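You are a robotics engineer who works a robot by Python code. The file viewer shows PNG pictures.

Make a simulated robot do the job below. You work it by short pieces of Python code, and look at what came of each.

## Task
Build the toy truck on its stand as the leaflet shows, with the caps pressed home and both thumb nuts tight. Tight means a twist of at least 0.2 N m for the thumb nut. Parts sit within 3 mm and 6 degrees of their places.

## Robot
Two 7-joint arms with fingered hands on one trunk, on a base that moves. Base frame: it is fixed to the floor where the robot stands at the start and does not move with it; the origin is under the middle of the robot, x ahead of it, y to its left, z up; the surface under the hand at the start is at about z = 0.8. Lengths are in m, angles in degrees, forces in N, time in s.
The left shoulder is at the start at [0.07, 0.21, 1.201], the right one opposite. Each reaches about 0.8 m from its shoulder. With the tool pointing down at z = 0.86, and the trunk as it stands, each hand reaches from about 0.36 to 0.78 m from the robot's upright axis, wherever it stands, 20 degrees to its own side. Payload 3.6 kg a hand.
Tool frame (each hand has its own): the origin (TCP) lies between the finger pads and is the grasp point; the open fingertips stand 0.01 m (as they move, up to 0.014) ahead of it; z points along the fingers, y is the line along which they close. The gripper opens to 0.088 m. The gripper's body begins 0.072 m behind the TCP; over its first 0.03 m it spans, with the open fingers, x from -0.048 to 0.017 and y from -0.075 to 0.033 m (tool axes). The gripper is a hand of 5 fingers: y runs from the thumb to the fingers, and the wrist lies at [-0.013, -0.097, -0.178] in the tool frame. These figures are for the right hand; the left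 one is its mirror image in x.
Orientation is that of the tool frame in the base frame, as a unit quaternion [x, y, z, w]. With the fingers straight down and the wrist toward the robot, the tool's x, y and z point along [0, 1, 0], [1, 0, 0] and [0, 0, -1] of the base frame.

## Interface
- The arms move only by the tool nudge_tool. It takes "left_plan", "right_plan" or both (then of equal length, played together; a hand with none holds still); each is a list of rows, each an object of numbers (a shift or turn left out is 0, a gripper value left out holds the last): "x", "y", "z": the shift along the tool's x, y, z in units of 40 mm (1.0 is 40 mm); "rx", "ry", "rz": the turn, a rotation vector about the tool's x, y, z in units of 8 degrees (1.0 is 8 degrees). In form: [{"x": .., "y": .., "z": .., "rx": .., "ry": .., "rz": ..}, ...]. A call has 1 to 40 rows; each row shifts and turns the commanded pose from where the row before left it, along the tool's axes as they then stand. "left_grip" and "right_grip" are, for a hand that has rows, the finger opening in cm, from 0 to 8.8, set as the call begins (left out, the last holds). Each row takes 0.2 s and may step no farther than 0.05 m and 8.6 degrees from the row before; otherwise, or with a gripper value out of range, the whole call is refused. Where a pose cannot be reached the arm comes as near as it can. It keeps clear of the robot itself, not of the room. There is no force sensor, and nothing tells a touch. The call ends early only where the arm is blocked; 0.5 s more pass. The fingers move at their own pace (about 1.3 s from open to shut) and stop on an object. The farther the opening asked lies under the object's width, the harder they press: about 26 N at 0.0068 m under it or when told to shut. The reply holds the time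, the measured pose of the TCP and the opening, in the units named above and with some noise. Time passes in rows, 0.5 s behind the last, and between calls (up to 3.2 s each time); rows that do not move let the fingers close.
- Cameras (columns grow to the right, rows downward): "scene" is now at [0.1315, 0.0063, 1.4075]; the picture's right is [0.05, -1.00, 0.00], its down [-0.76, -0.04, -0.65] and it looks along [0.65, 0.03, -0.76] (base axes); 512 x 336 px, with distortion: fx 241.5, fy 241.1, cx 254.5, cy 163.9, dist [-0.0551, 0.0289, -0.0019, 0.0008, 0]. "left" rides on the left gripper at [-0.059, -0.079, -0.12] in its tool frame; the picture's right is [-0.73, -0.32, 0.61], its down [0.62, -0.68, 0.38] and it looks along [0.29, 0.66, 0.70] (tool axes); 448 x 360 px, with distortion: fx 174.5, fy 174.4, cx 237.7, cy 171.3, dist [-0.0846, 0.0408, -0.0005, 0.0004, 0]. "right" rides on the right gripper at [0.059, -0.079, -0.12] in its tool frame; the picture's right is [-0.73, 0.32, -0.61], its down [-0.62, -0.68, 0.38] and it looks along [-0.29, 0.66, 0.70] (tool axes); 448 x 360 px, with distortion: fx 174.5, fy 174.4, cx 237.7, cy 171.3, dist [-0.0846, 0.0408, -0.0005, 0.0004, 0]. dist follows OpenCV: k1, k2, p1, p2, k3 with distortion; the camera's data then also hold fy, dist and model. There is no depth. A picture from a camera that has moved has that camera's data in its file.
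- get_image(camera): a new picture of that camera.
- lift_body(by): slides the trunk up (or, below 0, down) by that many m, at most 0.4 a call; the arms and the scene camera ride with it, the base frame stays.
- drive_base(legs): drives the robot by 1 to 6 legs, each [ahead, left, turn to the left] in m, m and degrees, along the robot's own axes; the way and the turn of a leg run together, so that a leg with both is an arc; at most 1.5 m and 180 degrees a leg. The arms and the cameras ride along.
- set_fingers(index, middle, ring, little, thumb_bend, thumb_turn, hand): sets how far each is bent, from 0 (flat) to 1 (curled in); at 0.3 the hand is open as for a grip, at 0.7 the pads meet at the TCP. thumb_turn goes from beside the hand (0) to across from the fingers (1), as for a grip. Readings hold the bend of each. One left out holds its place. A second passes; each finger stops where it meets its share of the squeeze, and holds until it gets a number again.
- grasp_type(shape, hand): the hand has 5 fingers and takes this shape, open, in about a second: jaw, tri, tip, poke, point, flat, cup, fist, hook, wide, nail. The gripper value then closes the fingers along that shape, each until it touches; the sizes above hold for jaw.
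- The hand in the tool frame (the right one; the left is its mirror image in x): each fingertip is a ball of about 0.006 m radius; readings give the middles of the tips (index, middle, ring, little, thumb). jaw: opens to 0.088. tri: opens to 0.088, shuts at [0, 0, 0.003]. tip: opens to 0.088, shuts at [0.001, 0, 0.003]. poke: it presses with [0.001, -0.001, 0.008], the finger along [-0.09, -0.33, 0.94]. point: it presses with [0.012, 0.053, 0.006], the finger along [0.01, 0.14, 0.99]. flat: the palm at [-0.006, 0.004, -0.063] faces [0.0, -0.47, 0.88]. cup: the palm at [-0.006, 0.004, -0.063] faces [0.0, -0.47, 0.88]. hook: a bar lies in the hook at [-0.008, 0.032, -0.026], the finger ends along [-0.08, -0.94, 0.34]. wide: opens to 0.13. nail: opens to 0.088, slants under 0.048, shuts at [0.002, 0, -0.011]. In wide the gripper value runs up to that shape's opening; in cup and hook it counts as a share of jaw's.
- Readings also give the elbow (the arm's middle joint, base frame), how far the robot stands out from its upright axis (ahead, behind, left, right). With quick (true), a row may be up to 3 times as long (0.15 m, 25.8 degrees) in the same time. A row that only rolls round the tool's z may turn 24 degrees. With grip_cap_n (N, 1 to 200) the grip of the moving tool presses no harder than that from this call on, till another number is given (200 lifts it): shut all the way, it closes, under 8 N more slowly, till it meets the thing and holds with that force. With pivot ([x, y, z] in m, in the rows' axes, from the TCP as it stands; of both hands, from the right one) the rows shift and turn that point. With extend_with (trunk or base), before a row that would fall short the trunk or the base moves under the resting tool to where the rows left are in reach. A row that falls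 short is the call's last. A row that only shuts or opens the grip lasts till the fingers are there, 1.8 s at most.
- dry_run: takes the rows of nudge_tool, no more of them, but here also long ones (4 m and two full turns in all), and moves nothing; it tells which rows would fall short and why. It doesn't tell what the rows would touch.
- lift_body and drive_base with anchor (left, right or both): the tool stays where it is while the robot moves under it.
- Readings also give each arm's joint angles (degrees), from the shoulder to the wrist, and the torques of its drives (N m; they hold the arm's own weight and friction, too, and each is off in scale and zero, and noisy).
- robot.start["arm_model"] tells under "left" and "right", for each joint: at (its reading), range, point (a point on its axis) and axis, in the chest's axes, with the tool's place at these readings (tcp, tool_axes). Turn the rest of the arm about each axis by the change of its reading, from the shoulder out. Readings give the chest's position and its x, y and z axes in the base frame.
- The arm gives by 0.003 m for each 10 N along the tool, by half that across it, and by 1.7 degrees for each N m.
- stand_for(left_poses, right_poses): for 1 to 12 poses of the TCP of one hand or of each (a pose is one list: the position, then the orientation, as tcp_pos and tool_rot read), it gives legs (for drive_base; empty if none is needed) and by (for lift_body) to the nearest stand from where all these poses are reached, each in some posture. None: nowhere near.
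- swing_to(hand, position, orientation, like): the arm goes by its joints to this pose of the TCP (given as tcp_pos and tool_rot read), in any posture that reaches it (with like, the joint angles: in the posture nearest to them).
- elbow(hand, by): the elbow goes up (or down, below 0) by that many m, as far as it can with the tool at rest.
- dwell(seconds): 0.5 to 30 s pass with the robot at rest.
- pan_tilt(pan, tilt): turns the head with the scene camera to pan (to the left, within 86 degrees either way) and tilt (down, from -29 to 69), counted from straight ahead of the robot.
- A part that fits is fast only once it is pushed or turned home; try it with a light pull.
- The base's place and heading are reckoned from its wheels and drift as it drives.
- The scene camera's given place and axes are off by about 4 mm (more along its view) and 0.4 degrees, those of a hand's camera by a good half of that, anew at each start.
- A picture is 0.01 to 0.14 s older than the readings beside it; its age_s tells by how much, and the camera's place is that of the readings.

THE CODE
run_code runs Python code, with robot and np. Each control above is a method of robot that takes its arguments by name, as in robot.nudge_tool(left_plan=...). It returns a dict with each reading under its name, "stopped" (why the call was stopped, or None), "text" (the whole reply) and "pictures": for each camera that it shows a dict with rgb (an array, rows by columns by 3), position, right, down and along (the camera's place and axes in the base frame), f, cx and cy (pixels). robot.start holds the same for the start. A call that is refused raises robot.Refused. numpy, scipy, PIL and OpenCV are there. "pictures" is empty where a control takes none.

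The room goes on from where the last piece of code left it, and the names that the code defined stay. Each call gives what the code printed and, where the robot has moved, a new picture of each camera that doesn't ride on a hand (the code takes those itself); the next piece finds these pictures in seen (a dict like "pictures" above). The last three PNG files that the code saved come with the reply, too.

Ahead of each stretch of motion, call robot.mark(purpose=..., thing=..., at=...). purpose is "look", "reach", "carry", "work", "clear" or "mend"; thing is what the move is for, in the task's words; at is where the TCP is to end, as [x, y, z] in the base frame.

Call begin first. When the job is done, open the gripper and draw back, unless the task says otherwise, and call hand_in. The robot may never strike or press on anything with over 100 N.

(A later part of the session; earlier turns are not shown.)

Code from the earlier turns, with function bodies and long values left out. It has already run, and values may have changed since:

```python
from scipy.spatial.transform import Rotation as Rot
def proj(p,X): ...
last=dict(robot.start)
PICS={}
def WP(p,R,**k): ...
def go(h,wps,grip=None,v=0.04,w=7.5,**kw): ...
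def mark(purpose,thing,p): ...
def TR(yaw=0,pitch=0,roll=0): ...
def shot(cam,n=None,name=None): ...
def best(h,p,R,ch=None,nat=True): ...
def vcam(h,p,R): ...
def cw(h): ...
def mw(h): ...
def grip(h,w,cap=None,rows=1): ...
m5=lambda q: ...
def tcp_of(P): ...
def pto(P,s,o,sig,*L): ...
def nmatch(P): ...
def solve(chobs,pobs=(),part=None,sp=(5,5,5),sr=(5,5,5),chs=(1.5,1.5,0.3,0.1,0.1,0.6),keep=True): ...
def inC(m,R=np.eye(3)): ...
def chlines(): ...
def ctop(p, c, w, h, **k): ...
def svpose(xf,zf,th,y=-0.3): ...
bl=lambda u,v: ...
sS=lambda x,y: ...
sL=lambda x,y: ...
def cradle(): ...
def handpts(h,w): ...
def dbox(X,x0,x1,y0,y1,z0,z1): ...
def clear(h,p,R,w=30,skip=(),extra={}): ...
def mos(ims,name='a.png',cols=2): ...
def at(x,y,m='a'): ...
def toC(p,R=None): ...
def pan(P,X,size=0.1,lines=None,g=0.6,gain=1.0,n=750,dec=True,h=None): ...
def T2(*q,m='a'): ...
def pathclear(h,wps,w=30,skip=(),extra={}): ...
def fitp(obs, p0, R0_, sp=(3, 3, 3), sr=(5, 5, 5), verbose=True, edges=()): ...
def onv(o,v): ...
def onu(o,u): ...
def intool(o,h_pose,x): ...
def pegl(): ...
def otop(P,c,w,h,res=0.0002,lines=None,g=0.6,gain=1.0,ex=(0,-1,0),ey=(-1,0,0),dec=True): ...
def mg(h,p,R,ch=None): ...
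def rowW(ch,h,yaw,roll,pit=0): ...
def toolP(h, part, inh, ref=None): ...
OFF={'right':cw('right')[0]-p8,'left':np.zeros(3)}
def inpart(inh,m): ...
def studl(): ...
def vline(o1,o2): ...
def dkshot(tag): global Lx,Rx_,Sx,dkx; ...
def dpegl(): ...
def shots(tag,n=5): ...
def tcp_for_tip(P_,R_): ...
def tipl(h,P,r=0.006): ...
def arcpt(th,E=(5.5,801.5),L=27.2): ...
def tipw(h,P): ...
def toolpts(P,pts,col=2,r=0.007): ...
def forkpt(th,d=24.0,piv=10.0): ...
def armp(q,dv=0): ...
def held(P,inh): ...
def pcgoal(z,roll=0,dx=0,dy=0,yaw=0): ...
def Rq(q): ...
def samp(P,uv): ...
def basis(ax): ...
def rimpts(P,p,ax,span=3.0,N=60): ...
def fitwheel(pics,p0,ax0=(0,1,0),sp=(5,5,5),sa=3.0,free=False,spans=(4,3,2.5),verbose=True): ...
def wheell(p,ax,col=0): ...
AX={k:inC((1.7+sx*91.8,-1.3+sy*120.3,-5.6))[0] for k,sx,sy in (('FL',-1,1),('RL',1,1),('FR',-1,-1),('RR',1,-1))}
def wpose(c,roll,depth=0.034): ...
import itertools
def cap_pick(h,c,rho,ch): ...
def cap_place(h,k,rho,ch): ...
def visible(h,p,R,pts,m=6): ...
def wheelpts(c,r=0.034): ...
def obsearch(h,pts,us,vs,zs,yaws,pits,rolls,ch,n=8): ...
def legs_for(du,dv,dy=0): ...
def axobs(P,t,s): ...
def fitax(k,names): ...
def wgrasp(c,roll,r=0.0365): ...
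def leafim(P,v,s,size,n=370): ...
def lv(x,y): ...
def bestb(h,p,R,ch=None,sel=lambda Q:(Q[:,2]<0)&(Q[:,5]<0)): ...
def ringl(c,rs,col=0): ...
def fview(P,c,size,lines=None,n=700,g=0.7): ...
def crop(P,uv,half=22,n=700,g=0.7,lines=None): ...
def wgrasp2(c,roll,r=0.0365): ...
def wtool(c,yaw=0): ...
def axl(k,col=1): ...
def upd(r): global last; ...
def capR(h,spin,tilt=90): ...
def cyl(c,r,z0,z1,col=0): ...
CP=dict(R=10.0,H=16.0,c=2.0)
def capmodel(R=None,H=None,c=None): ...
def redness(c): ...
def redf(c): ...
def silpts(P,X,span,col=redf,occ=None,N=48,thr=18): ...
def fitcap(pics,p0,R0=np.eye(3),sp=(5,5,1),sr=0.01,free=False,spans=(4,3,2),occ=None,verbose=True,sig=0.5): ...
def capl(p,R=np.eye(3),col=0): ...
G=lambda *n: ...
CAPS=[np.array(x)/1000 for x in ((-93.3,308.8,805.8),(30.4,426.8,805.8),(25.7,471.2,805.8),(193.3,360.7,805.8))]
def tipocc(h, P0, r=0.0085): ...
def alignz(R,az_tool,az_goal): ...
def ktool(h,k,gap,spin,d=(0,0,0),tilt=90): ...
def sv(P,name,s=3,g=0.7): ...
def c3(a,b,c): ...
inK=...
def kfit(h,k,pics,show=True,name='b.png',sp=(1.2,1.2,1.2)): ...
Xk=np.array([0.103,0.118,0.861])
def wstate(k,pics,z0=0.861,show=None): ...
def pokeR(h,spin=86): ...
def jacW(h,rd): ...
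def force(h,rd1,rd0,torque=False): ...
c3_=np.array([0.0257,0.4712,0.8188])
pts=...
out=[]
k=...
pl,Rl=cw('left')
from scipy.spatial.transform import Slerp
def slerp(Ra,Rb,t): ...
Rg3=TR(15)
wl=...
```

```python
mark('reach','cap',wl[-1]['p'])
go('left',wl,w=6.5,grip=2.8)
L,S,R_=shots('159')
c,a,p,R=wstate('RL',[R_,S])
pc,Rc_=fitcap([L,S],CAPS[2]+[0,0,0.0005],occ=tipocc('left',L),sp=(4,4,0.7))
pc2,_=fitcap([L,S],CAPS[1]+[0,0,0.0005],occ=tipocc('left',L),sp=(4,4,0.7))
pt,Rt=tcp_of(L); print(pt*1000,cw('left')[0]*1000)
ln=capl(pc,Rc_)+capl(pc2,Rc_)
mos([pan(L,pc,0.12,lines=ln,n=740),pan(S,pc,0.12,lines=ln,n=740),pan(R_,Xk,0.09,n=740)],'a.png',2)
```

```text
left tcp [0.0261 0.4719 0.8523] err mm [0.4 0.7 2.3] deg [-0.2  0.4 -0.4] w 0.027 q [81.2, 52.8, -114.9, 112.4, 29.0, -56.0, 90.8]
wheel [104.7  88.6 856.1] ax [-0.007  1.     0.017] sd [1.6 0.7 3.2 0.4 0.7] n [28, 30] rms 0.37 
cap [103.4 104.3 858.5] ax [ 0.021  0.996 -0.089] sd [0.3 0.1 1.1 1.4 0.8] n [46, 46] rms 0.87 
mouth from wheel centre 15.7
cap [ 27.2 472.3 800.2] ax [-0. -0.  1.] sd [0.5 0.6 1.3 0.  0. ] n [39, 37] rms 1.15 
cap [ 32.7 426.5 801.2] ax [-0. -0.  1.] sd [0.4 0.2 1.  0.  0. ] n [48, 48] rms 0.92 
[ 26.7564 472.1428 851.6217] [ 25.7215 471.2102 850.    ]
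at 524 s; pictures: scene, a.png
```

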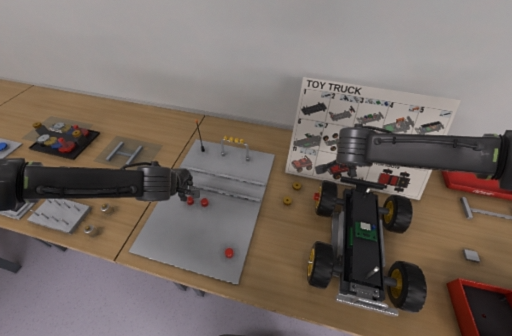

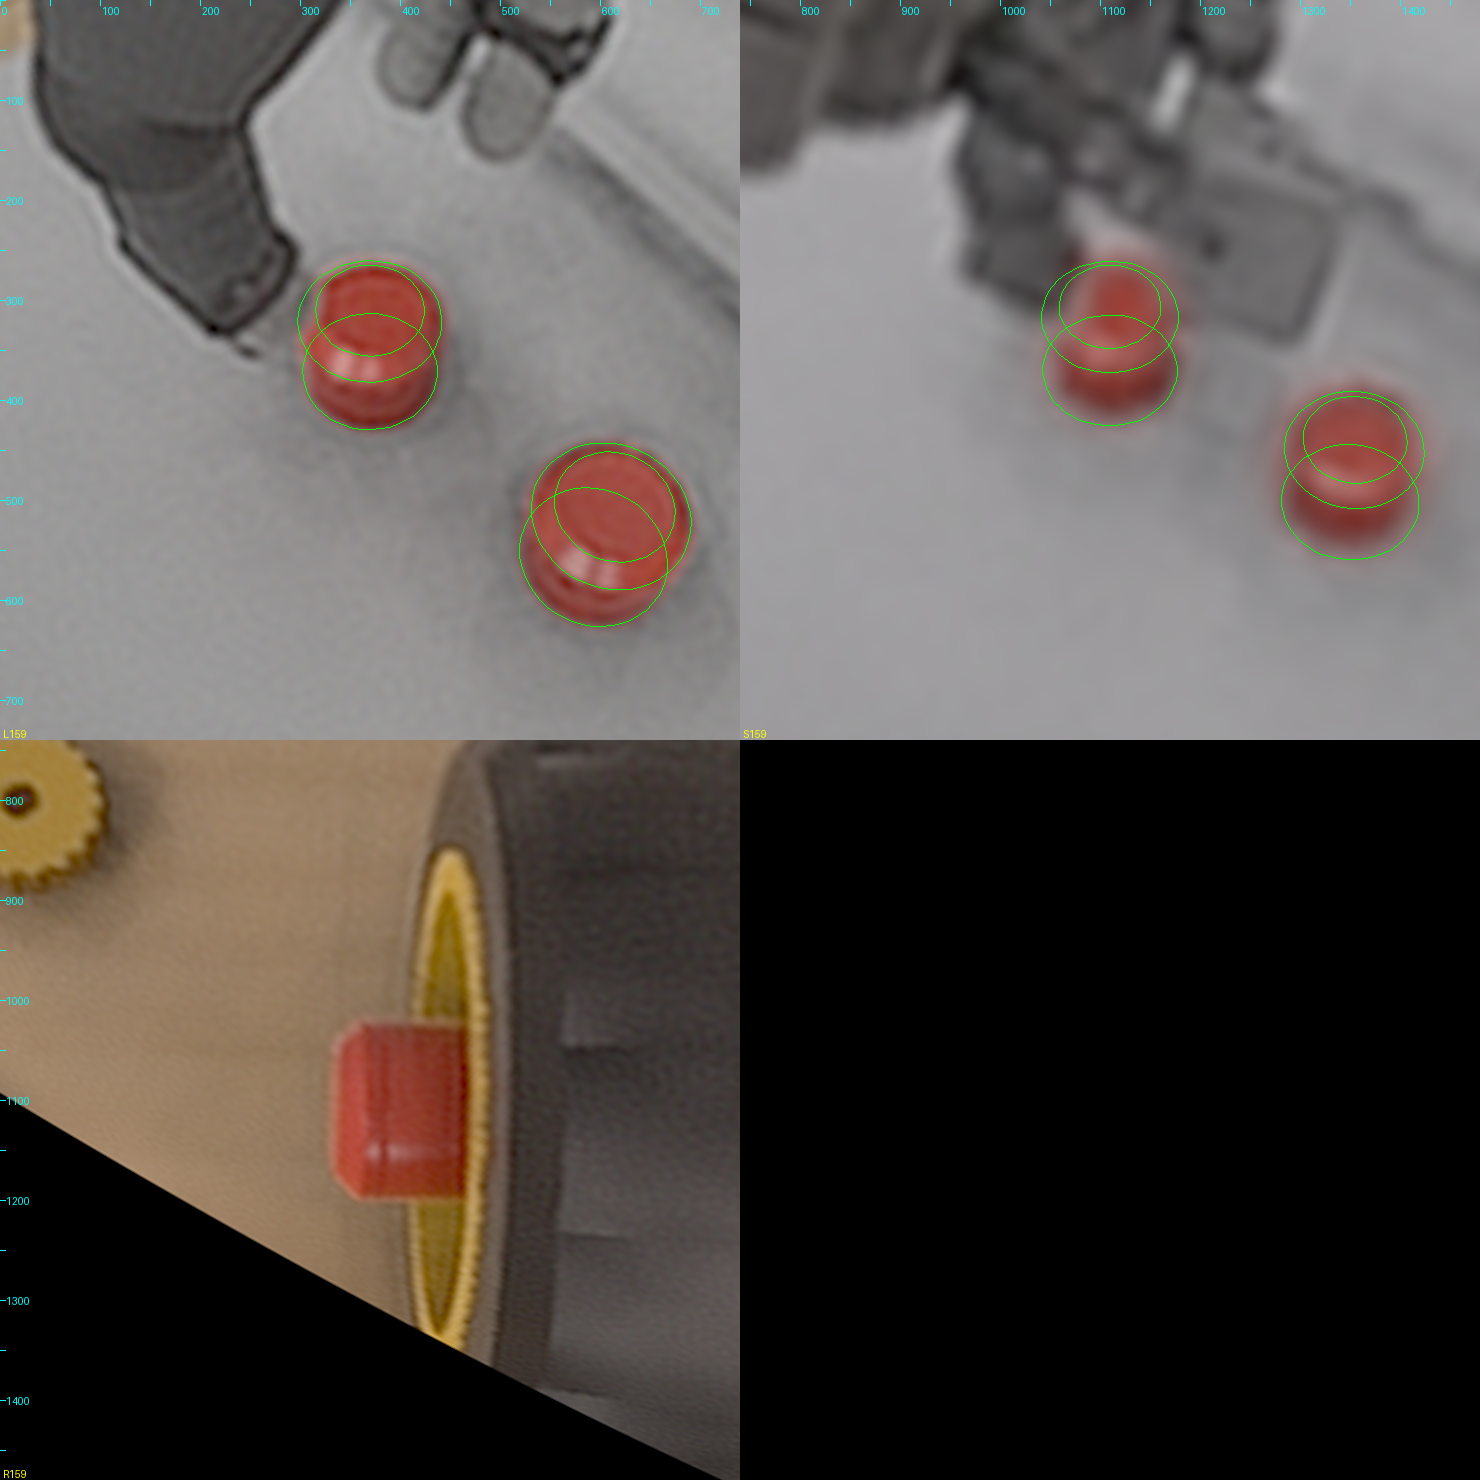

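```python
for pics in ([L],[L,S]):
    pc,Rc_=fitcap(pics,np.array([0.0257,0.4712,0.8055]),occ=tipocc('left',L),sp=(4,4,0.01),free=True)
    pc2,_=fitcap(pics,np.array([0.0304,0.4268,0.8055]),occ=tipocc('left',L),sp=(4,4,0.01),free=True)
T_=np.array(L['read']['left_fingertips'])*1000; print(T_.round(1)); print(L['position'])
```

```text
cap [ 25.2 469.6 805.5] ax [ 0. -0.  1.] sd [0.2 0.3 0.  0.  0. ] n [39] rms 0.41 [10.3 18.   2.7]
cap [ 31.1 425.7 805.5] ax [-0. -0.  1.] sd [0.2 0.2 0.  0.  0. ] n [48] rms 0.37 [10.6 17.4  3.3]
cap [ 25.1 469.6 805.5] ax [ 0. -0.  1.] sd [0.2 0.3 0.  0.  0. ] n [39, 36] rms 0.48 [10.2 18.1  2.6]
cap [ 31.1 425.7 805.5] ax [ 0. -0.  1.] sd [0.2 0.2 0.  0.  0. ] n [48, 48] rms 0.41 [10.6 17.4  3.3]
[[ -7.5  19.8   4. ]
 [  6.8  20.9   3.3]
 [ 21.4  -5.7 -46.7]
 [ 31.3  -7.2 -51.5]
 [  0.  -22.    2.9]]
[-0.0347  0.3956  0.9694]
at 524 s; pictures: none, as the robot has not moved
```

```python
pl,Rl=cw('left'); pg=np.array([0.0253,0.4688,0.8172])
mark('reach','cap',pg)
go('left',[WP(pg+[0,0,0.014],Rl,v=0.01),WP(pg,Rl,v=0.005)],grip=3.2)
print(mw('left')[0]*1000)
r=grip('left',0,cap=9)
mark('carry','cap',pg+[0,0,0.03])
go('left',[WP(pg+[0,0,0.012],Rl,v=0.005),WP(pg+[-0.004,-0.012,0.035],Rl,v=0.012)])
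L=shot('left',5,name='L160')
inK0=(np.array([0.00075,-0.0011,0.0123]),np.diag([-1.,1,-1]))
CP.update(R=10.6,H=17.7)
def inhandK(h,P,in0):
    pk,Rk=held(P,in0); p,R=fitcap([P],pk,Rk,sp=(1.2,1.2,1.2),sr=5,occ=tipocc(h,P)); pt,Rt=tcp_of(P)
    T_=np.array(P['read'][h+'_fingertips'])*1000
    print('inhand',(Rt.T@(p-pt)*1000).round(1),(Rt.T@R[:,2]).round(3),'tips',T_[[0,1,4]].round(1).tolist(),c3(T_[0,:2],T_[1,:2],T_[4,:2]))
    return (Rt.T@(p-pt),Rt.T@R),p,R
inK,p,R=inhandK('left',L,inK0)
uv=proj(L,p[None])[0]
mos([crop(L,np.array([244.5,203.4]),half=28,n=740,lines=capl(p,R)),crop(PICS['L147'],np.array([244.5,203.4]),half=28,n=740),crop(L,np.array([244.5,203.4]),half=28,n=740)],'a.png',2)
```

```text
left tcp [0.0267 0.4721 0.8181] err mm [1.4 3.3 0.9] deg [-0.2  0.3 -0.4] w 0.0302 q [76.3, 50.7, -114.6, 108.2, 24.8, -53.9, 93.2]
[ 26.7366 472.053  818.1   ]
left tcp [0.0267 0.4721 0.8181] err mm [1.4 3.3 0.9] deg [-0.2  0.3 -0.4] w 0.0129 q [76.2, 50.7, -114.6, 108.1, 24.7, -53.9, 93.2]
tri 0.0129 bend [0.63, 0.65, 0.95, 0.96, 0.62, 1.0] tips [[-8.2, 11.3, 4.2], [6.7, 11.1, 3.8], [21.4, -5.7, -46.7], [31.3, -7.2, -51.5], [-0.2, -17.2, 2.9]]
left tcp [0.0233 0.4591 0.8515] err mm [ 2.   2.3 -0.7] deg [-0.1  0.3 -0.4] w 0.0142 q [79.5, 52.1, -112.9, 114.1, 28.5, -58.9, 91.4]
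cap [ 23.2 458.  839.5] ax [ 0.018 -0.008  1.   ] sd [0.6 0.6 0.7 3.8 2.3] n [27] rms 0.39 
inhand [-1.4 -0.7 12.3] [-0.013  0.01  -1.   ] tips [[-8.1, 11.7, 2.3], [6.8, 9.2, 3.2], [-0.3, -16.7, 2.1]] (array([-2.7563, -2.1035]), np.float64(14.80174045228066))
at 528 s; pictures: scene, a.png
```

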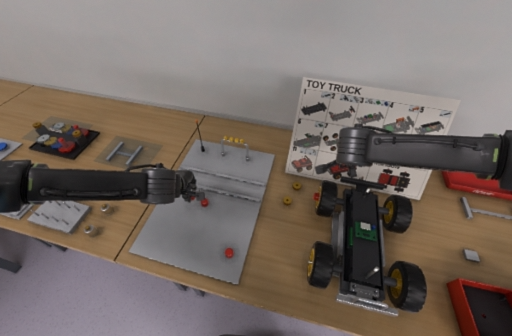

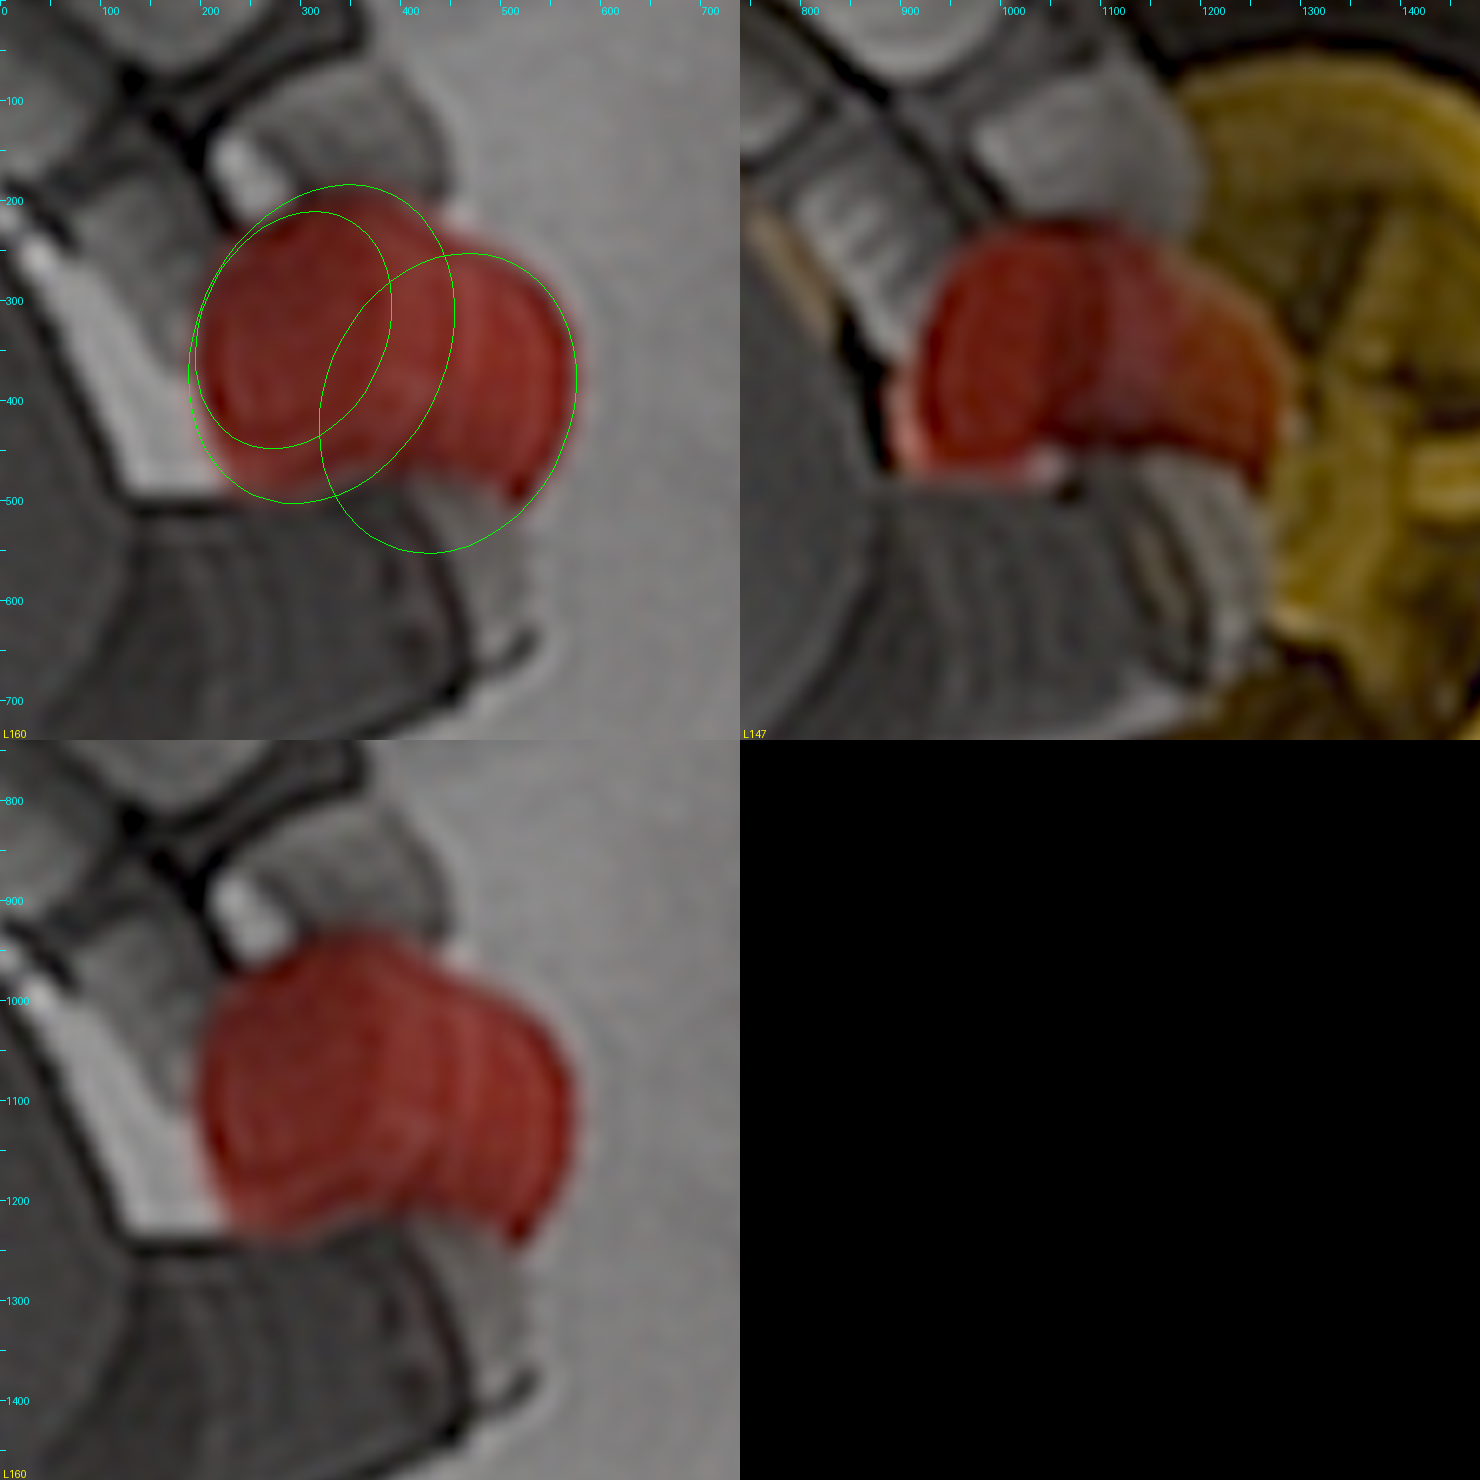

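```python
pl,Rl=cw('left')
mark('carry','cap',pl+[-0.01,-0.02,0.0])
go('left',[WP(pl+[-0.010,-0.010,0.0],Rl,v=0.004)],grip=1.0)
L=shot('left',5,name='L161')
inK,p,R=inhandK('left',L,inK)
mos([crop(PICS['L160'],np.array([244.5,203.4]),half=28,n=740),crop(L,np.array([244.5,203.4]),half=28,n=740)],'a.png',2)
```

```text
left tcp [0.0131 0.4489 0.8532] err mm [1.8 2.1 1. ] deg [-0.1  0.3 -0.4] w 0.0139 q [78.6, 52.1, -112.6, 116.7, 27.0, -61.4, 93.1]
cap [ 11.8 446.9 840.7] ax [0.022 0.005 1.   ] sd [0.6 0.5 0.7 3.5 2.4] n [27] rms 0.28 
inhand [-1.6 -1.  12. ] [-0.003  0.018 -1.   ] tips [[-7.7, 11.7, 3.7], [6.8, 9.2, 3.2], [-0.3, -16.7, 2.1]] (array([-2.6208, -2.1406]), np.float64(14.743179559432177))
at 530 s; pictures: scene, a.png
```

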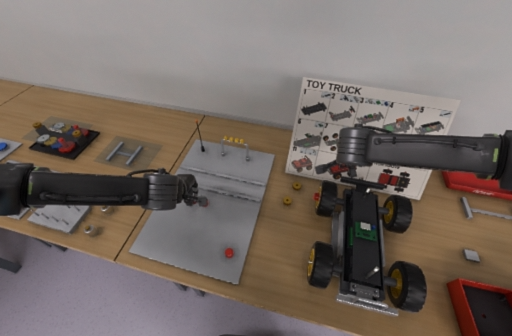

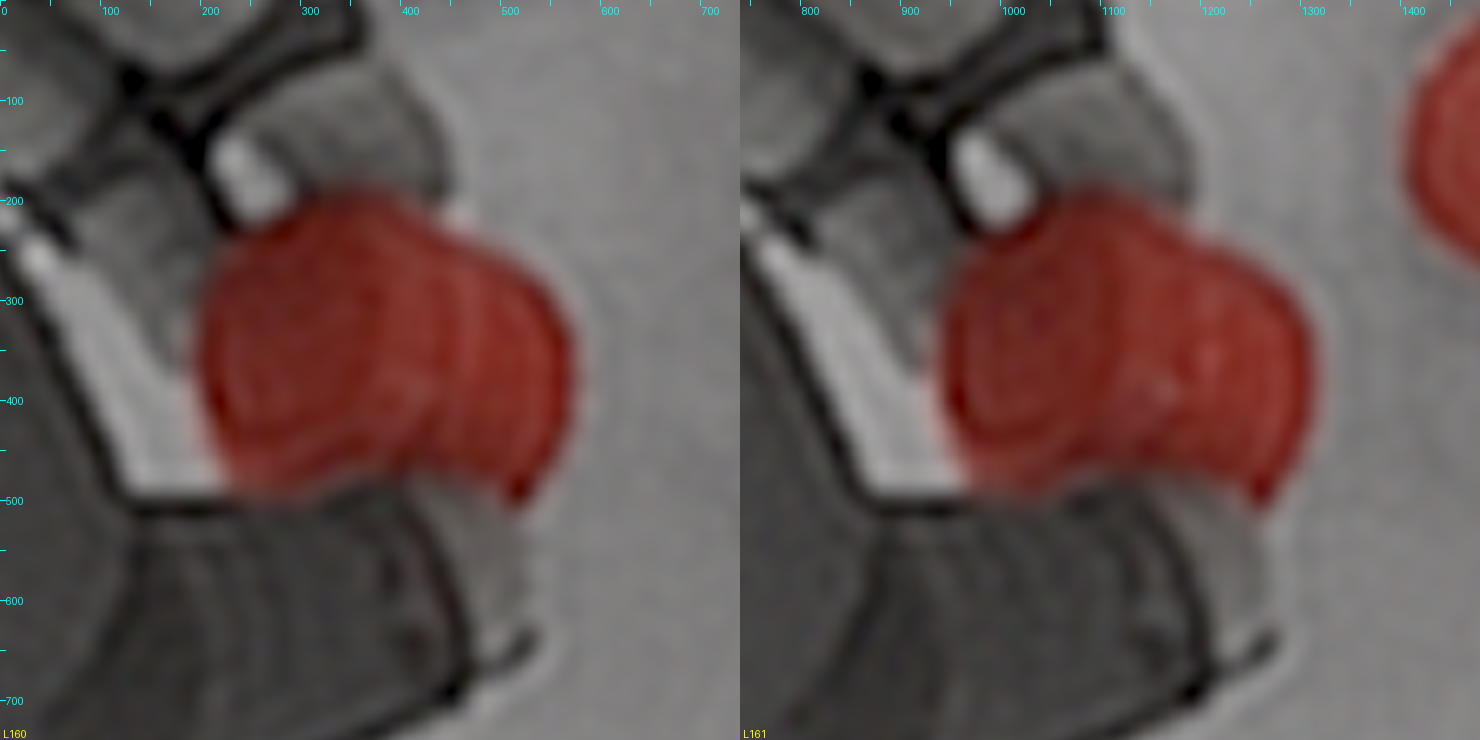

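```python
AX['RL']=np.array([0.1031,0.1157,0.8613]); AX['FL']=np.array([-0.0820,0.1160,0.8613])
OFF['left']=np.array([-0.0005,-0.002,-0.0005])
inK=(inK[0],alignz(inK[1],inK[1][:,2]*0+np.array([0,0,1.]),np.array([0,0.005,-1.])/np.linalg.norm([0,0.005,-1.])))
pl,Rl=cw('left'); e=ktool('left','FL',0.006,86)
wl=[WP(np.array([0.0,0.41,0.872]),slerp(Rl,e[1],0.12),v=0.02),WP(np.array([-0.07,0.22,0.89]),slerp(Rl,e[1],0.72)),WP(e[0]+[0,0.02,0.006],slerp(Rl,e[1],0.97)),WP(*e,v=0.006)]
print(inK[1][:,2],e)
print(pathclear('left',wl,15))
print(go('left',wl,w=6,dry=True)['text'][:30])
```

```text
[-0.     0.005 -1.   ] (array([-0.084 ,  0.132 ,  0.8598]), array([[-0.9976,  0.0698,  0.0003],
       [-0.    ,  0.005 , -1.    ],
       [-0.0698, -0.9976, -0.005 ]]))
[(42, 'mat', 1), (49, 'mat', 1), (54, 'mat', 1), (56, 'mat', 1), (56, 'mat', 1), (57, 'mat', 1), (58, 'mat', 1), (59, 'mat', 1), (60, 'mat', 1), (61, 'mat', 1), (59, 'mat', 5), (54, 'mat', 5), (48, 'table', 5), (38, 'table', 5), (30, 'table', 7), (26, 'table', 7), (23, 'table', 7), (17, 'axF', 9), (12, 'axF', 9), (6, 'axF', 9)]
23 rows: every row is in reach
every row is in reach
left fin
at 530 s; pictures: scene
```

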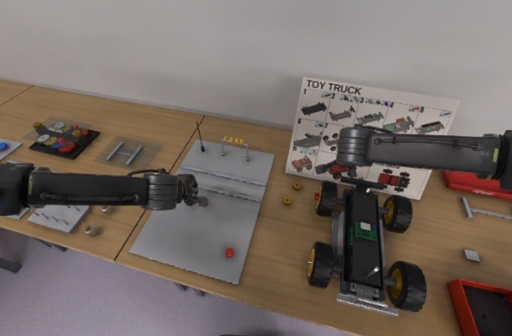

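```python
mark('carry','cap',e[0])
go('left',wl,w=6)
L,S,R_=shots('162')
CP.update(R=10.9,H=17.9)
def kfit2(h,k,P,S_=None,name='a.png',vw=None):
    s=np.sign(AX[k][1]); ex=[S_] if S_ is not None else []
    c0=AX[k]-[0,s*0.027,0.001]
    c,a=fitwheel([P]+ex,c0,sp=(3,2,3),sa=0.7)
    if vw is not None: c=np.array([c[0],vw,c[2]])
    c1,a1=fitwheel([P],c,sp=(3,0.05,3),sa=0.05,verbose=False)
    pk,Rk=held(P,inK); occ=tipocc(h,P)
    p,R=fitcap([P]+ex,pk,Rk,sp=(1.5,1.0,1.5),sr=3,occ=occ)
    p1,R1_=fitcap([P],np.array([p[0],pk[1],p[2]]),Rk,sp=(3,0.3,3),sr=2,occ=occ,verbose=False)
    d=(p1-c1)*1000-[0,s*27,1.0]
    print('held',(pk*1000).round(1),'own-cam cap',(p1*1000).round(1),R1_[:,2].round(3),'wheel',(c1*1000).round(1),'=> cap-axle',d.round(1))
    ln=capl(p1,R1_)+wheell(c1,a1,1)
    mos([pan(Q,AX[k]+[0,s*0.004,0],0.07,lines=ln,n=740) for Q in [P]+ex]+[pan(Q,AX[k]+[0,s*0.004,0],0.07,n=740) for Q in [P]+ex],name,1+len(ex))
    return d
d=kfit2('left','FL',L,S)
print(tcp_of(L)[0]*1000,cw('left')[0]*1000,(np.array(L['read']['left_fingertips'])*1000).round(1)[[0,1,4]].tolist())
```

```text
left tcp [-0.0838  0.1357  0.8618] err mm [0.2 3.6 2. ] deg [-0.2 -0.  -0.2] w 0.0124 q [49.2, 33.6, -91.8, 109.9, 77.1, -31.3, 139.6]
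wheel [-81.8  89.4 860.1] ax [0.002 1.    0.027] sd [0.3 0.4 0.4 0.6 0.7] n [43, 33] rms 0.6 
cap [-83.1 122.2 862.3] ax [-0.003  1.    -0.014] sd [0.3 0.5 0.5 2.6 1.9] n [26, 21] rms 0.65 
held [-82.1 124.  862.1] own-cam cap [-82.5 123.8 863.6] [-0.009  1.    -0.021] wheel [-81.6  89.4 860.8] => cap-axle [-0.9  7.4  1.8]
[-83.5938 136.0174 861.0651] [-84.0254 132.0804 859.7923] [[-7.0, 11.3, 4.0], [6.8, 9.2, 3.2], [0.4, -16.1, 3.0]]
at 535 s; pictures: scene, a.png
```

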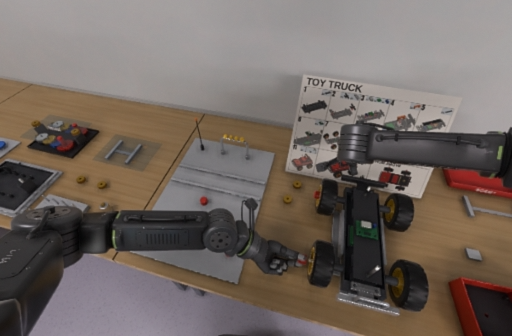

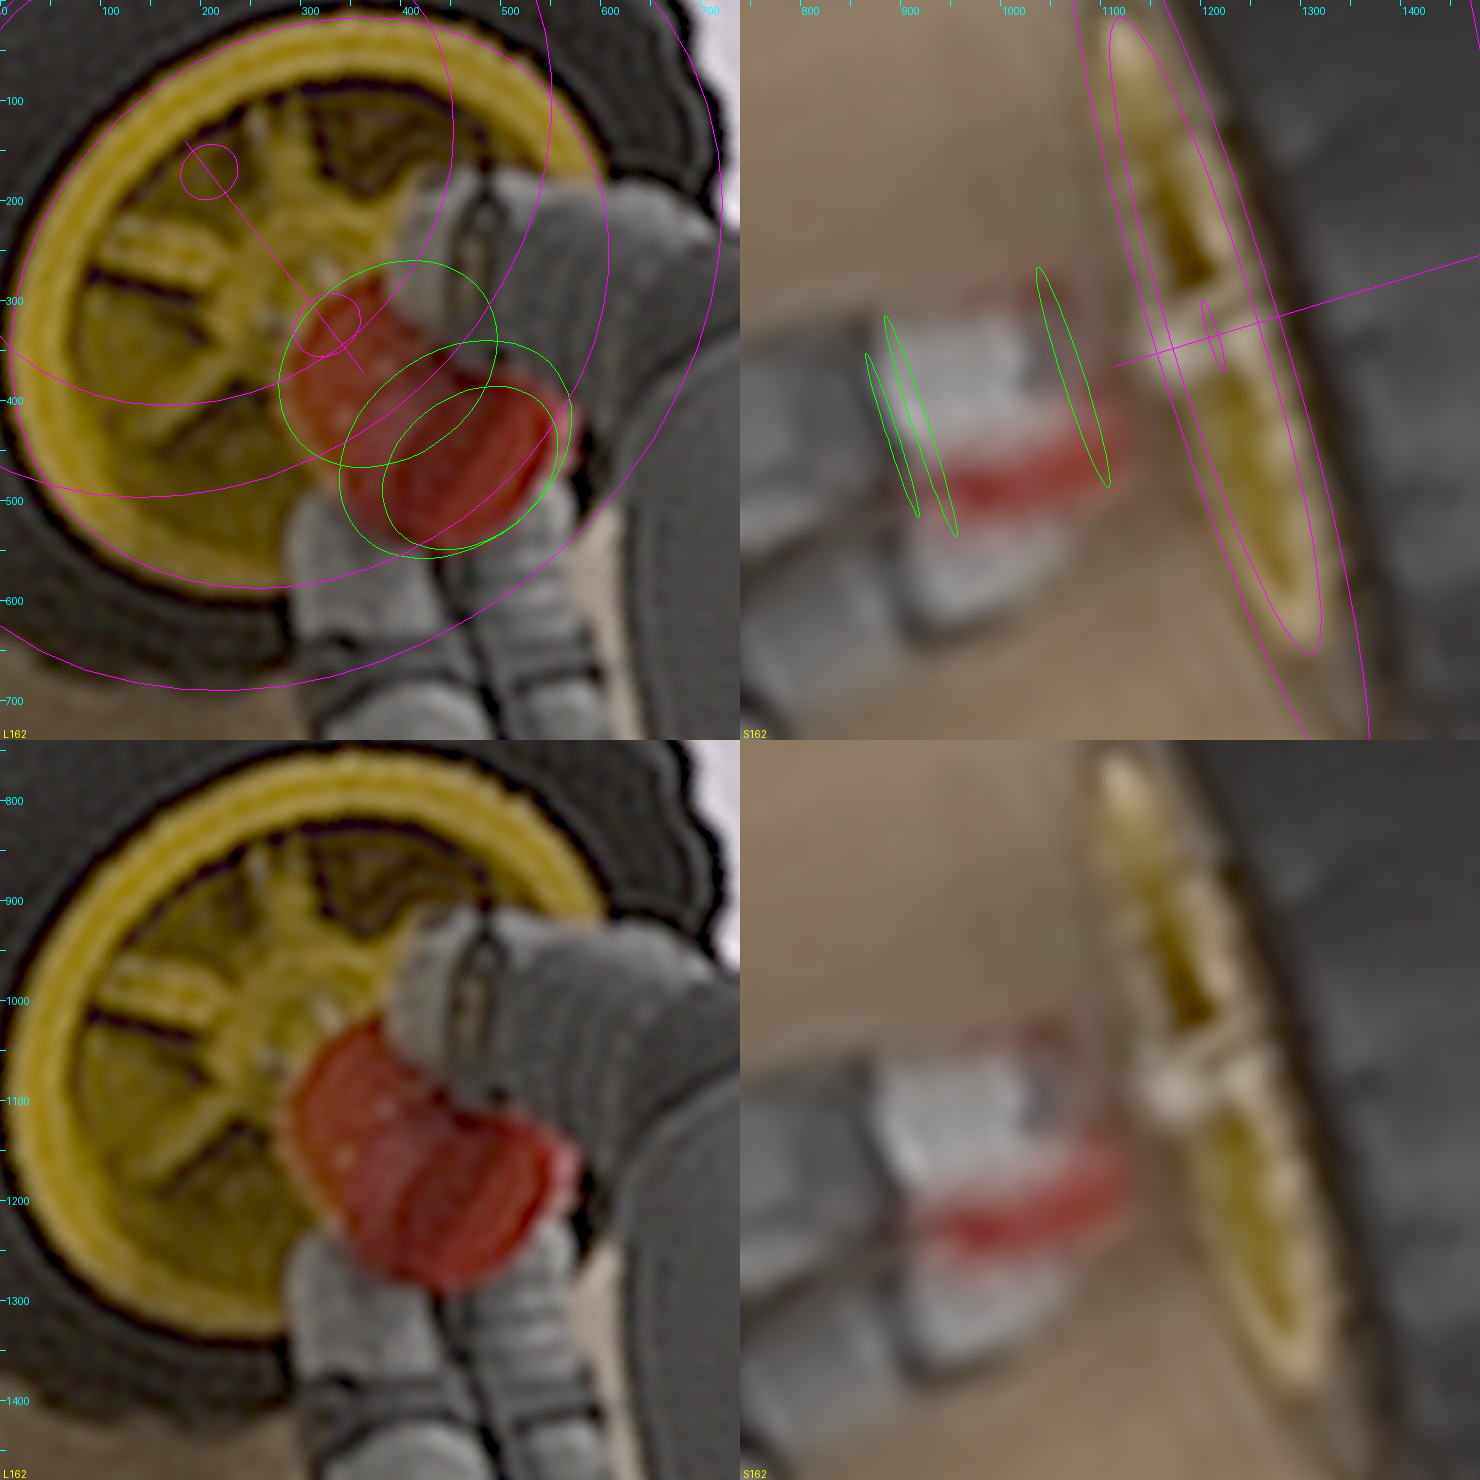

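```python
pl,Rl=cw('left')
mark('work','cap',pl+[0.001,-0.012,-0.0014])
go('left',[WP(pl+[0.001,-0.0045,-0.0014],Rl,v=0.002)])
L=shot('left',5,name='L163'); S=shot('scene',5,name='S163')
d=kfit2('left','FL',L,S)
print(tcp_of(L)[0]*1000,cw('left')[0]*1000)
```

```text
left tcp [-0.0835  0.1302  0.8597] err mm [-0.5  2.6  1.3] deg [-0.   0.  -0.3] w 0.0124 q [49.8, 32.7, -92.8, 109.3, 76.7, -30.6, 140.4]
wheel [-82.5  88.9 860.1] ax [0.007 1.    0.022] sd [0.3 0.4 0.3 0.7 0.6] n [45, 30] rms 0.36 
cap [-83.1 117.6 861.1] ax [ 0.007  1.    -0.01 ] sd [0.4 0.5 0.5 2.4 1.7] n [26, 21] rms 0.66 
held [-82.3 118.7 860.4] own-cam cap [-82.7 118.5 861.8] [-0.002  1.    -0.028] wheel [-82.2  88.9 860.6] => cap-axle [-0.5  2.6  0.1]
[-83.7708 130.7671 859.402 ] [-83.0254 127.5804 858.3923]
at 536 s; pictures: scene, a.png
```

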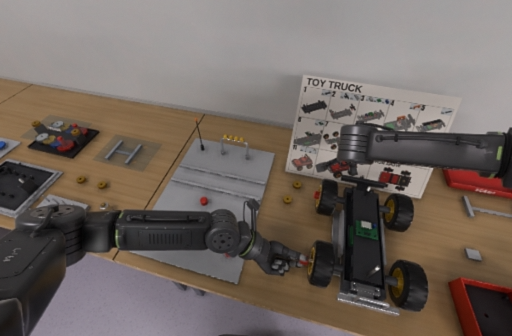

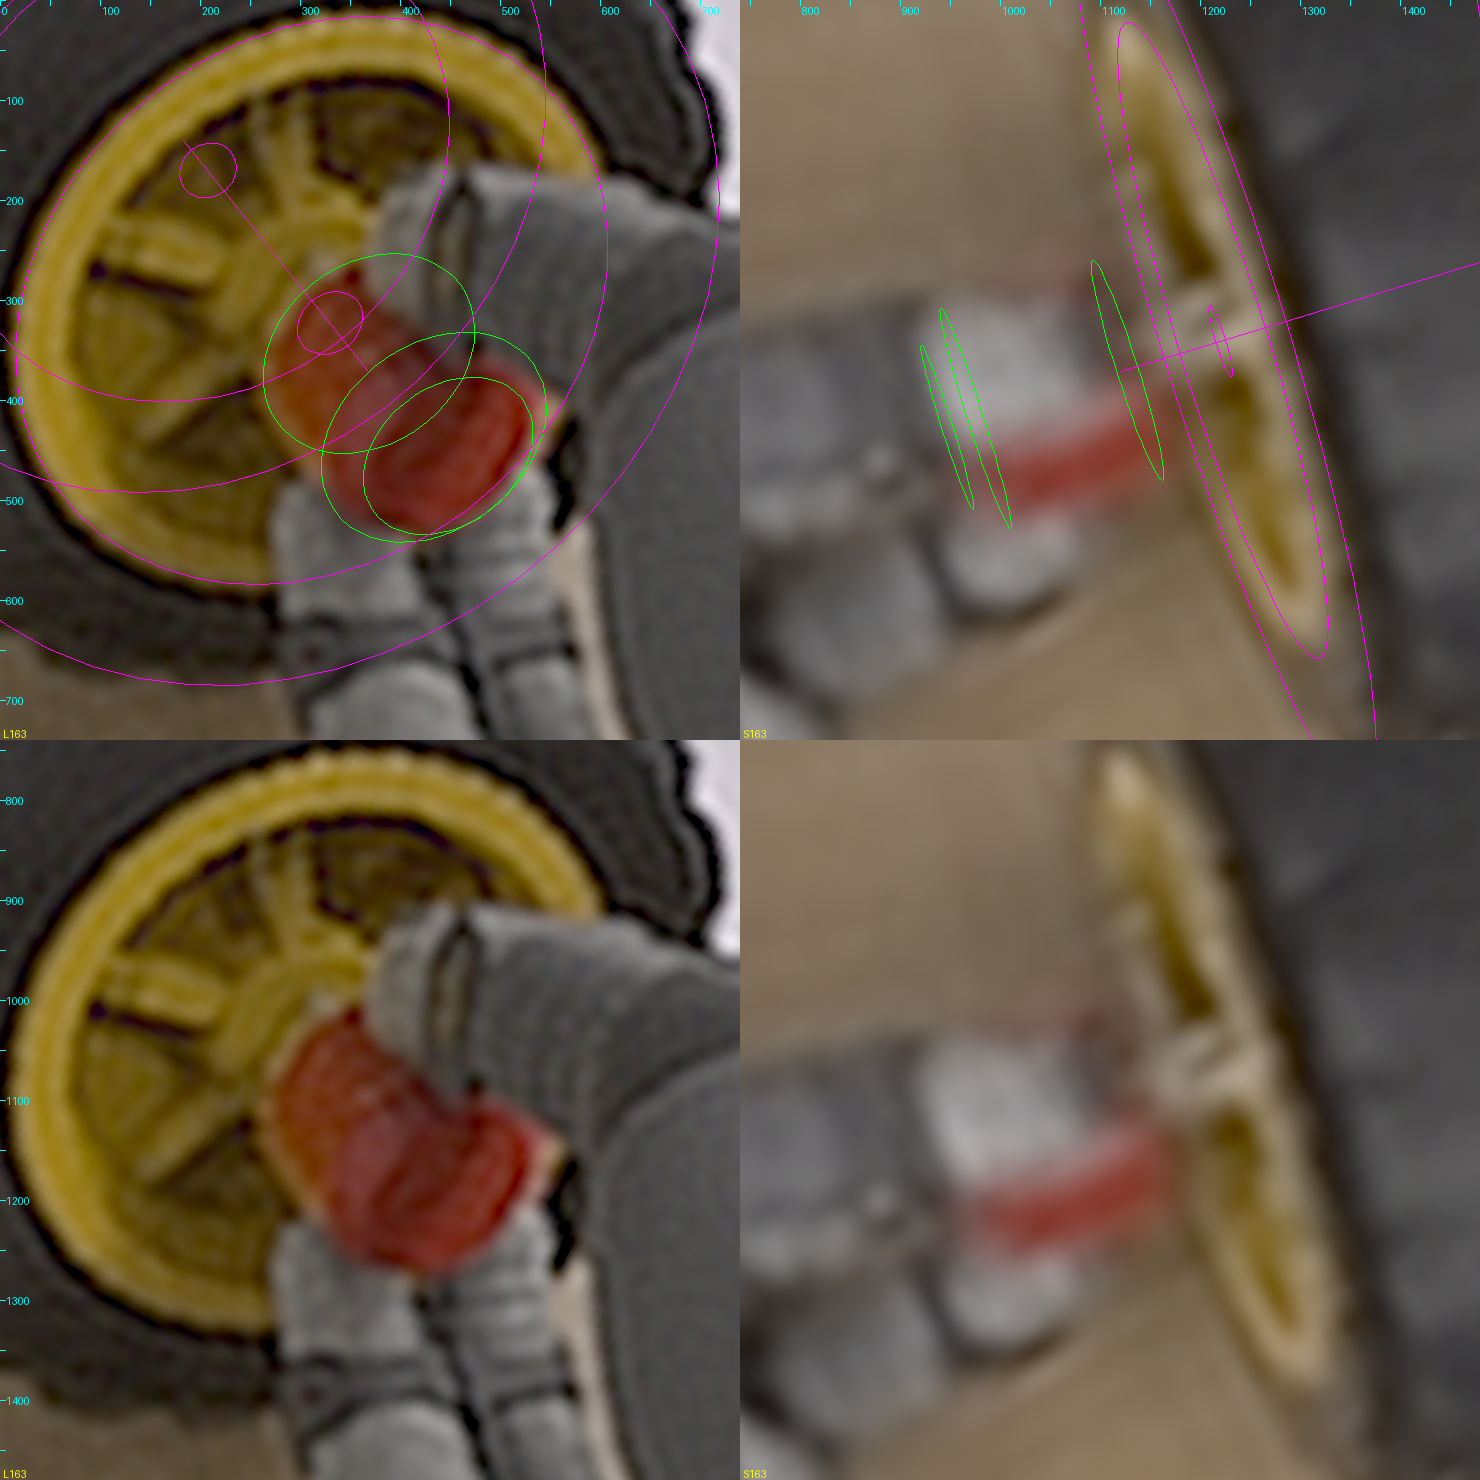

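```python
def kpush(h,d,gap,rd0,over=6.0,tag=''):
    s=1 if h=='left' else -1; pl,Rl=cw(h); lat=np.array([d[0],0,d[1]])/1000; ey=np.array([0,-s,0])/1000
    mark('work','cap',pl+lat+ey*(gap+12.2+over))
    go(h,[WP(pl+lat+ey*max(gap-1,0.3),Rl,v=0.0015),WP(pl+lat+ey*(gap+6),Rl,v=0.002)])
    f=force(h,last,rd0)[0]; print('force',f)
    if -s*f[1]>4.2: print('caught'); return False
    go(h,[WP(pl+lat+ey*(gap+12.2+over),Rl,v=0.002)])
    print('force',force(h,last,rd0)[0], (np.array(last[h+'_fingertips'])*1000).round(1)[[0,1,4]].tolist())
    return True
ok=kpush('left',(0.7,0.0),2.1,L['read'])
L=shot('left',5,name='L164'); S=shot('scene',5,name='S164')
def kseat(h,k,P,S_=None,name='a.png'):
    s=np.sign(AX[k][1]); ex=[S_] if S_ is not None else []
    c,a=fitwheel([P]+ex,AX[k]-[0,s*0.027,0.001],sp=(3,2,3),sa=0.7)
    c1,a1=fitwheel([P],c,sp=(3,0.05,3),sa=0.05,verbose=False)
    Rk=alignz(np.eye(3),np.array([0,0,1.]),np.array([0,s,0.]))
    p,R=fitcap([P],c1+[0,s*0.016,0.001],Rk,sp=(0.3,5,0.3),sr=0.3,occ=tipocc(h,P),spans=(6,4,3,2))
    print('mouth - wheel centre',((p-c1)*1000).round(1),'(home = 15)')
    ln=capl(p,R)+wheell(c1,a1,1)
    mos([pan(Q,AX[k],0.07,lines=ln,n=740) for Q in [P]+ex]+[pan(Q,AX[k],0.07,n=740) for Q in [P]+ex],name,1+len(ex))
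kseat('left','FL',L,S)
print(tcp_of(L)[0]*1000,cw('left')[0]*1000)
```

```text
left tcp [-0.0824  0.1218  0.8608] err mm [-0.1  2.4  2.4] deg [-0.1  0.2 -0.2] w 0.0126 q [49.5, 31.2, -92.6, 108.7, 75.0, -30.9, 142.2]
force [ 0.04 -0.71  0.09]
left tcp [-0.0821  0.1145  0.8604] err mm [0.2 7.2 2. ] deg [-0.1  0.  -0.2] w 0.0129 q [49.1, 29.6, -92.4, 108.1, 73.3, -31.3, 143.9]
force [ 0.31 -7.77  0.35] [[-7.5, 12.1, 3.0], [6.8, 9.2, 3.2], [0.2, -16.9, 3.0]]
wheel [-82.   87.4 861.1] ax [-0.001  1.     0.009] sd [0.3 0.4 0.4 0.5 0.7] n [40, 34] rms 0.58 
cap [-81.6 101.9 862.2] ax [ 0.  1. -0.] sd [0.4 0.5 0.4 0.3 0.3] n [15] rms 0.94 
mouth - wheel centre [ 0.3 14.5  0.9] (home = 15)
[-82.27   114.0383 859.8723] [-82.3254 107.2804 858.3923]
at 539 s; pictures: scene, a.png
```

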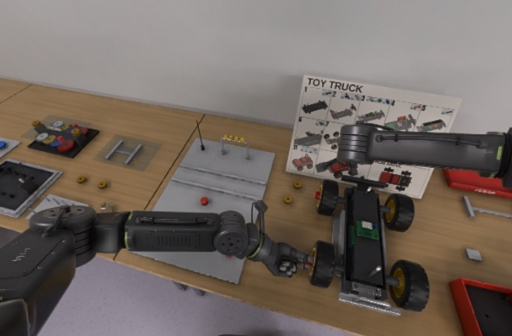

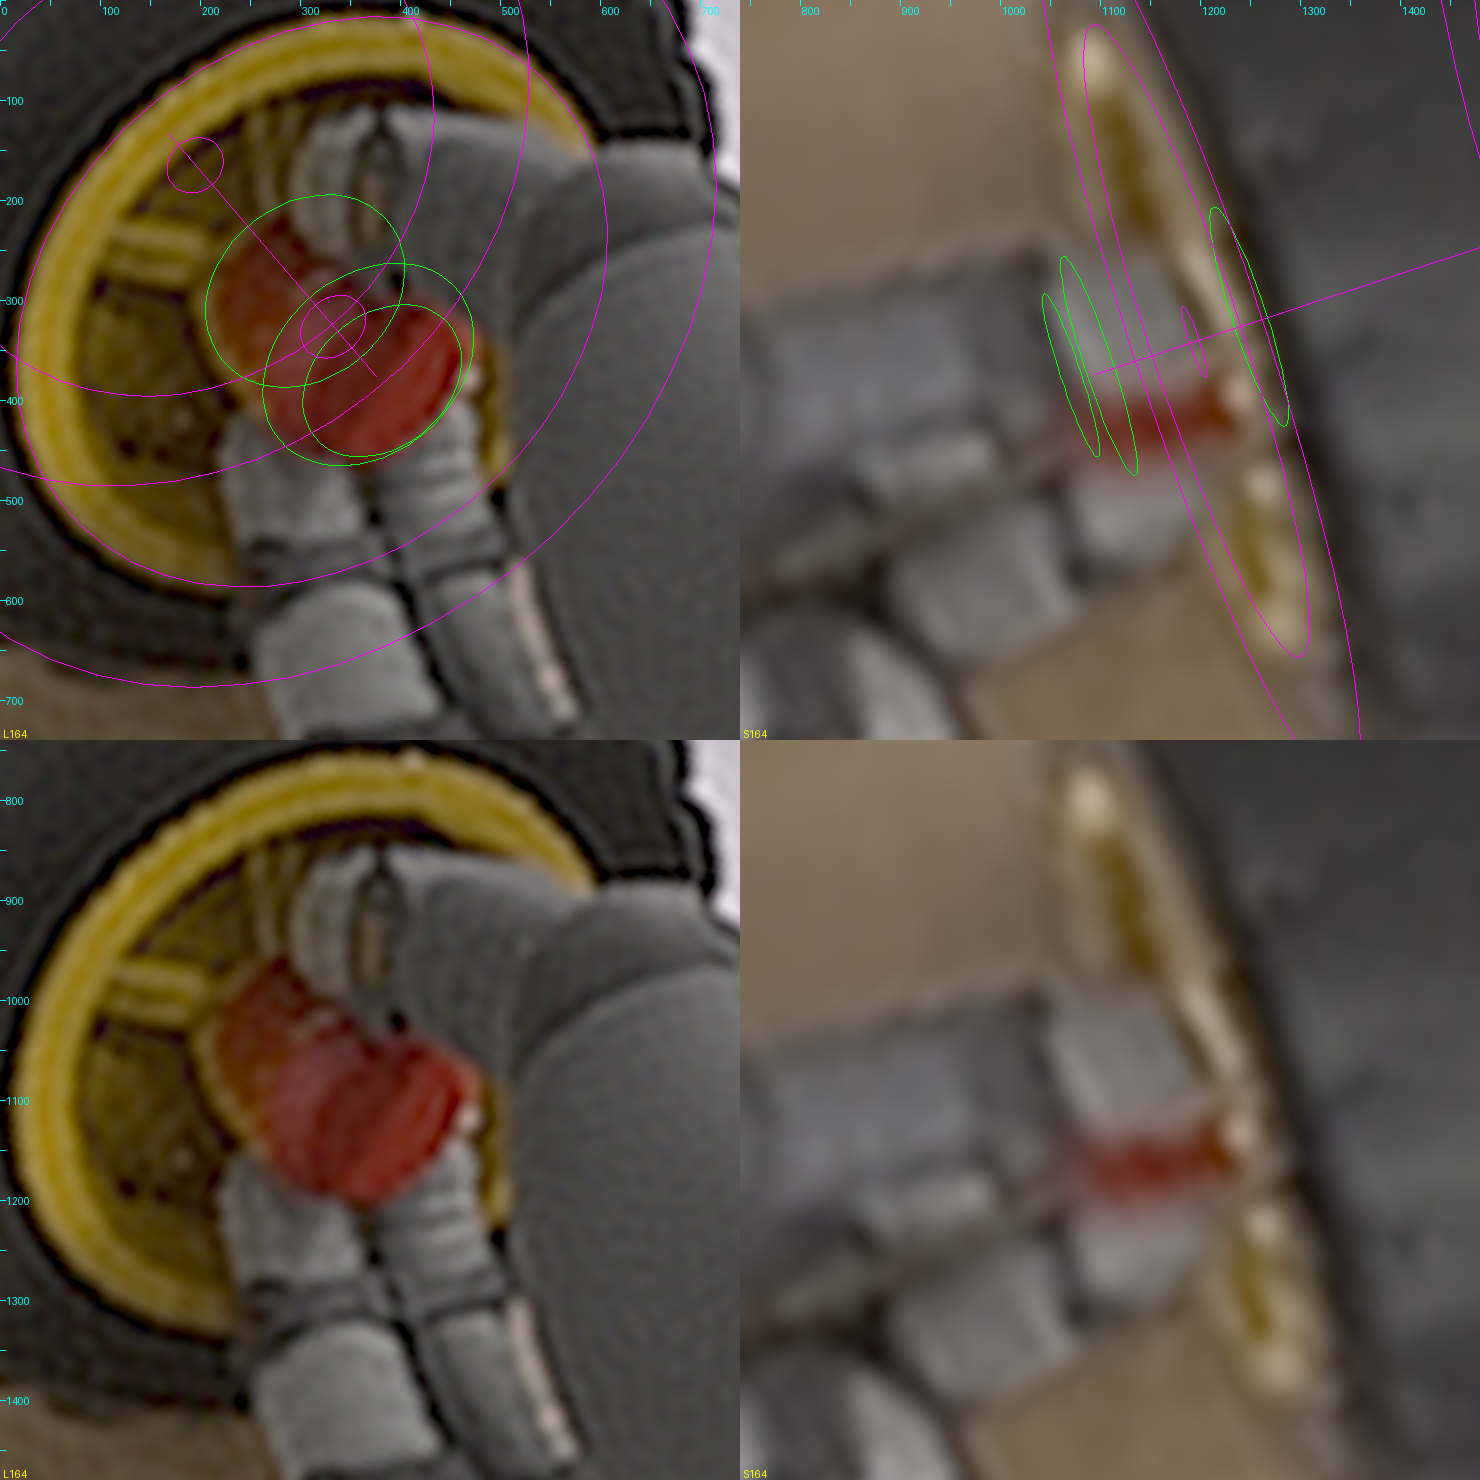

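```python
def kpull(h,rd0,more=2.5,back=13.0):
    s=1 if h=='left' else -1; pl,Rl=cw(h); ey=np.array([0,-s,0])/1000
    mark('work','cap',pl+ey*(more-back))
    if more>0:
        go(h,[WP(pl+ey*more,Rl,v=0.0015)]); print('press',force(h,last,rd0)[0],(np.array(last[h+'_fingertips'])*1000).round(1)[[0,1,4]].tolist())
    go(h,[WP(pl+ey*(more-back),Rl,v=0.002)]); print('pull',force(h,last,rd0)[0])
kpull('left',PICS['L163']['read'])
L=shot('left',5,name='L165'); S=shot('scene',5,name='S165')
kseat('left','FL',L,S)
print(tcp_of(L)[0]*1000,cw('left')[0]*1000)
```

```text
left tcp [-0.0822  0.1135  0.86  ] err mm [0.1 8.7 1.6] deg [-0.   0.  -0.3] w 0.013 q [49.0, 29.4, -92.3, 108.1, 72.6, -31.5, 144.6]
press [ -1.32 -10.13   1.26] [[-7.5, 12.1, 3.0], [6.8, 9.2, 3.2], [0.2, -16.9, 3.0]]
left tcp [-0.082   0.117   0.8605] err mm [ 0.3 -0.8  2.1] deg [-0.1  0.  -0.2] w 0.0125 q [49.1, 30.7, -92.1, 108.5, 74.6, -31.3, 142.4]
pull [-0.87  6.88 -0.88]
wheel [-81.8  88.4 860.5] ax [-0.     1.     0.009] sd [0.3 0.4 0.4 0.5 0.6] n [39, 32] rms 0.25 
cap [-81.8 103.8 861.7] ax [ 0.  1. -0.] sd [0.2 0.4 0.3 0.3 0.3] n [15] rms 0.64 
mouth - wheel centre [-0.1 15.3  1. ] (home = 15)
[-82.2724 117.4518 859.6031] [-82.3254 117.7804 858.3923]
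at 541 s; pictures: scene, a.png
```

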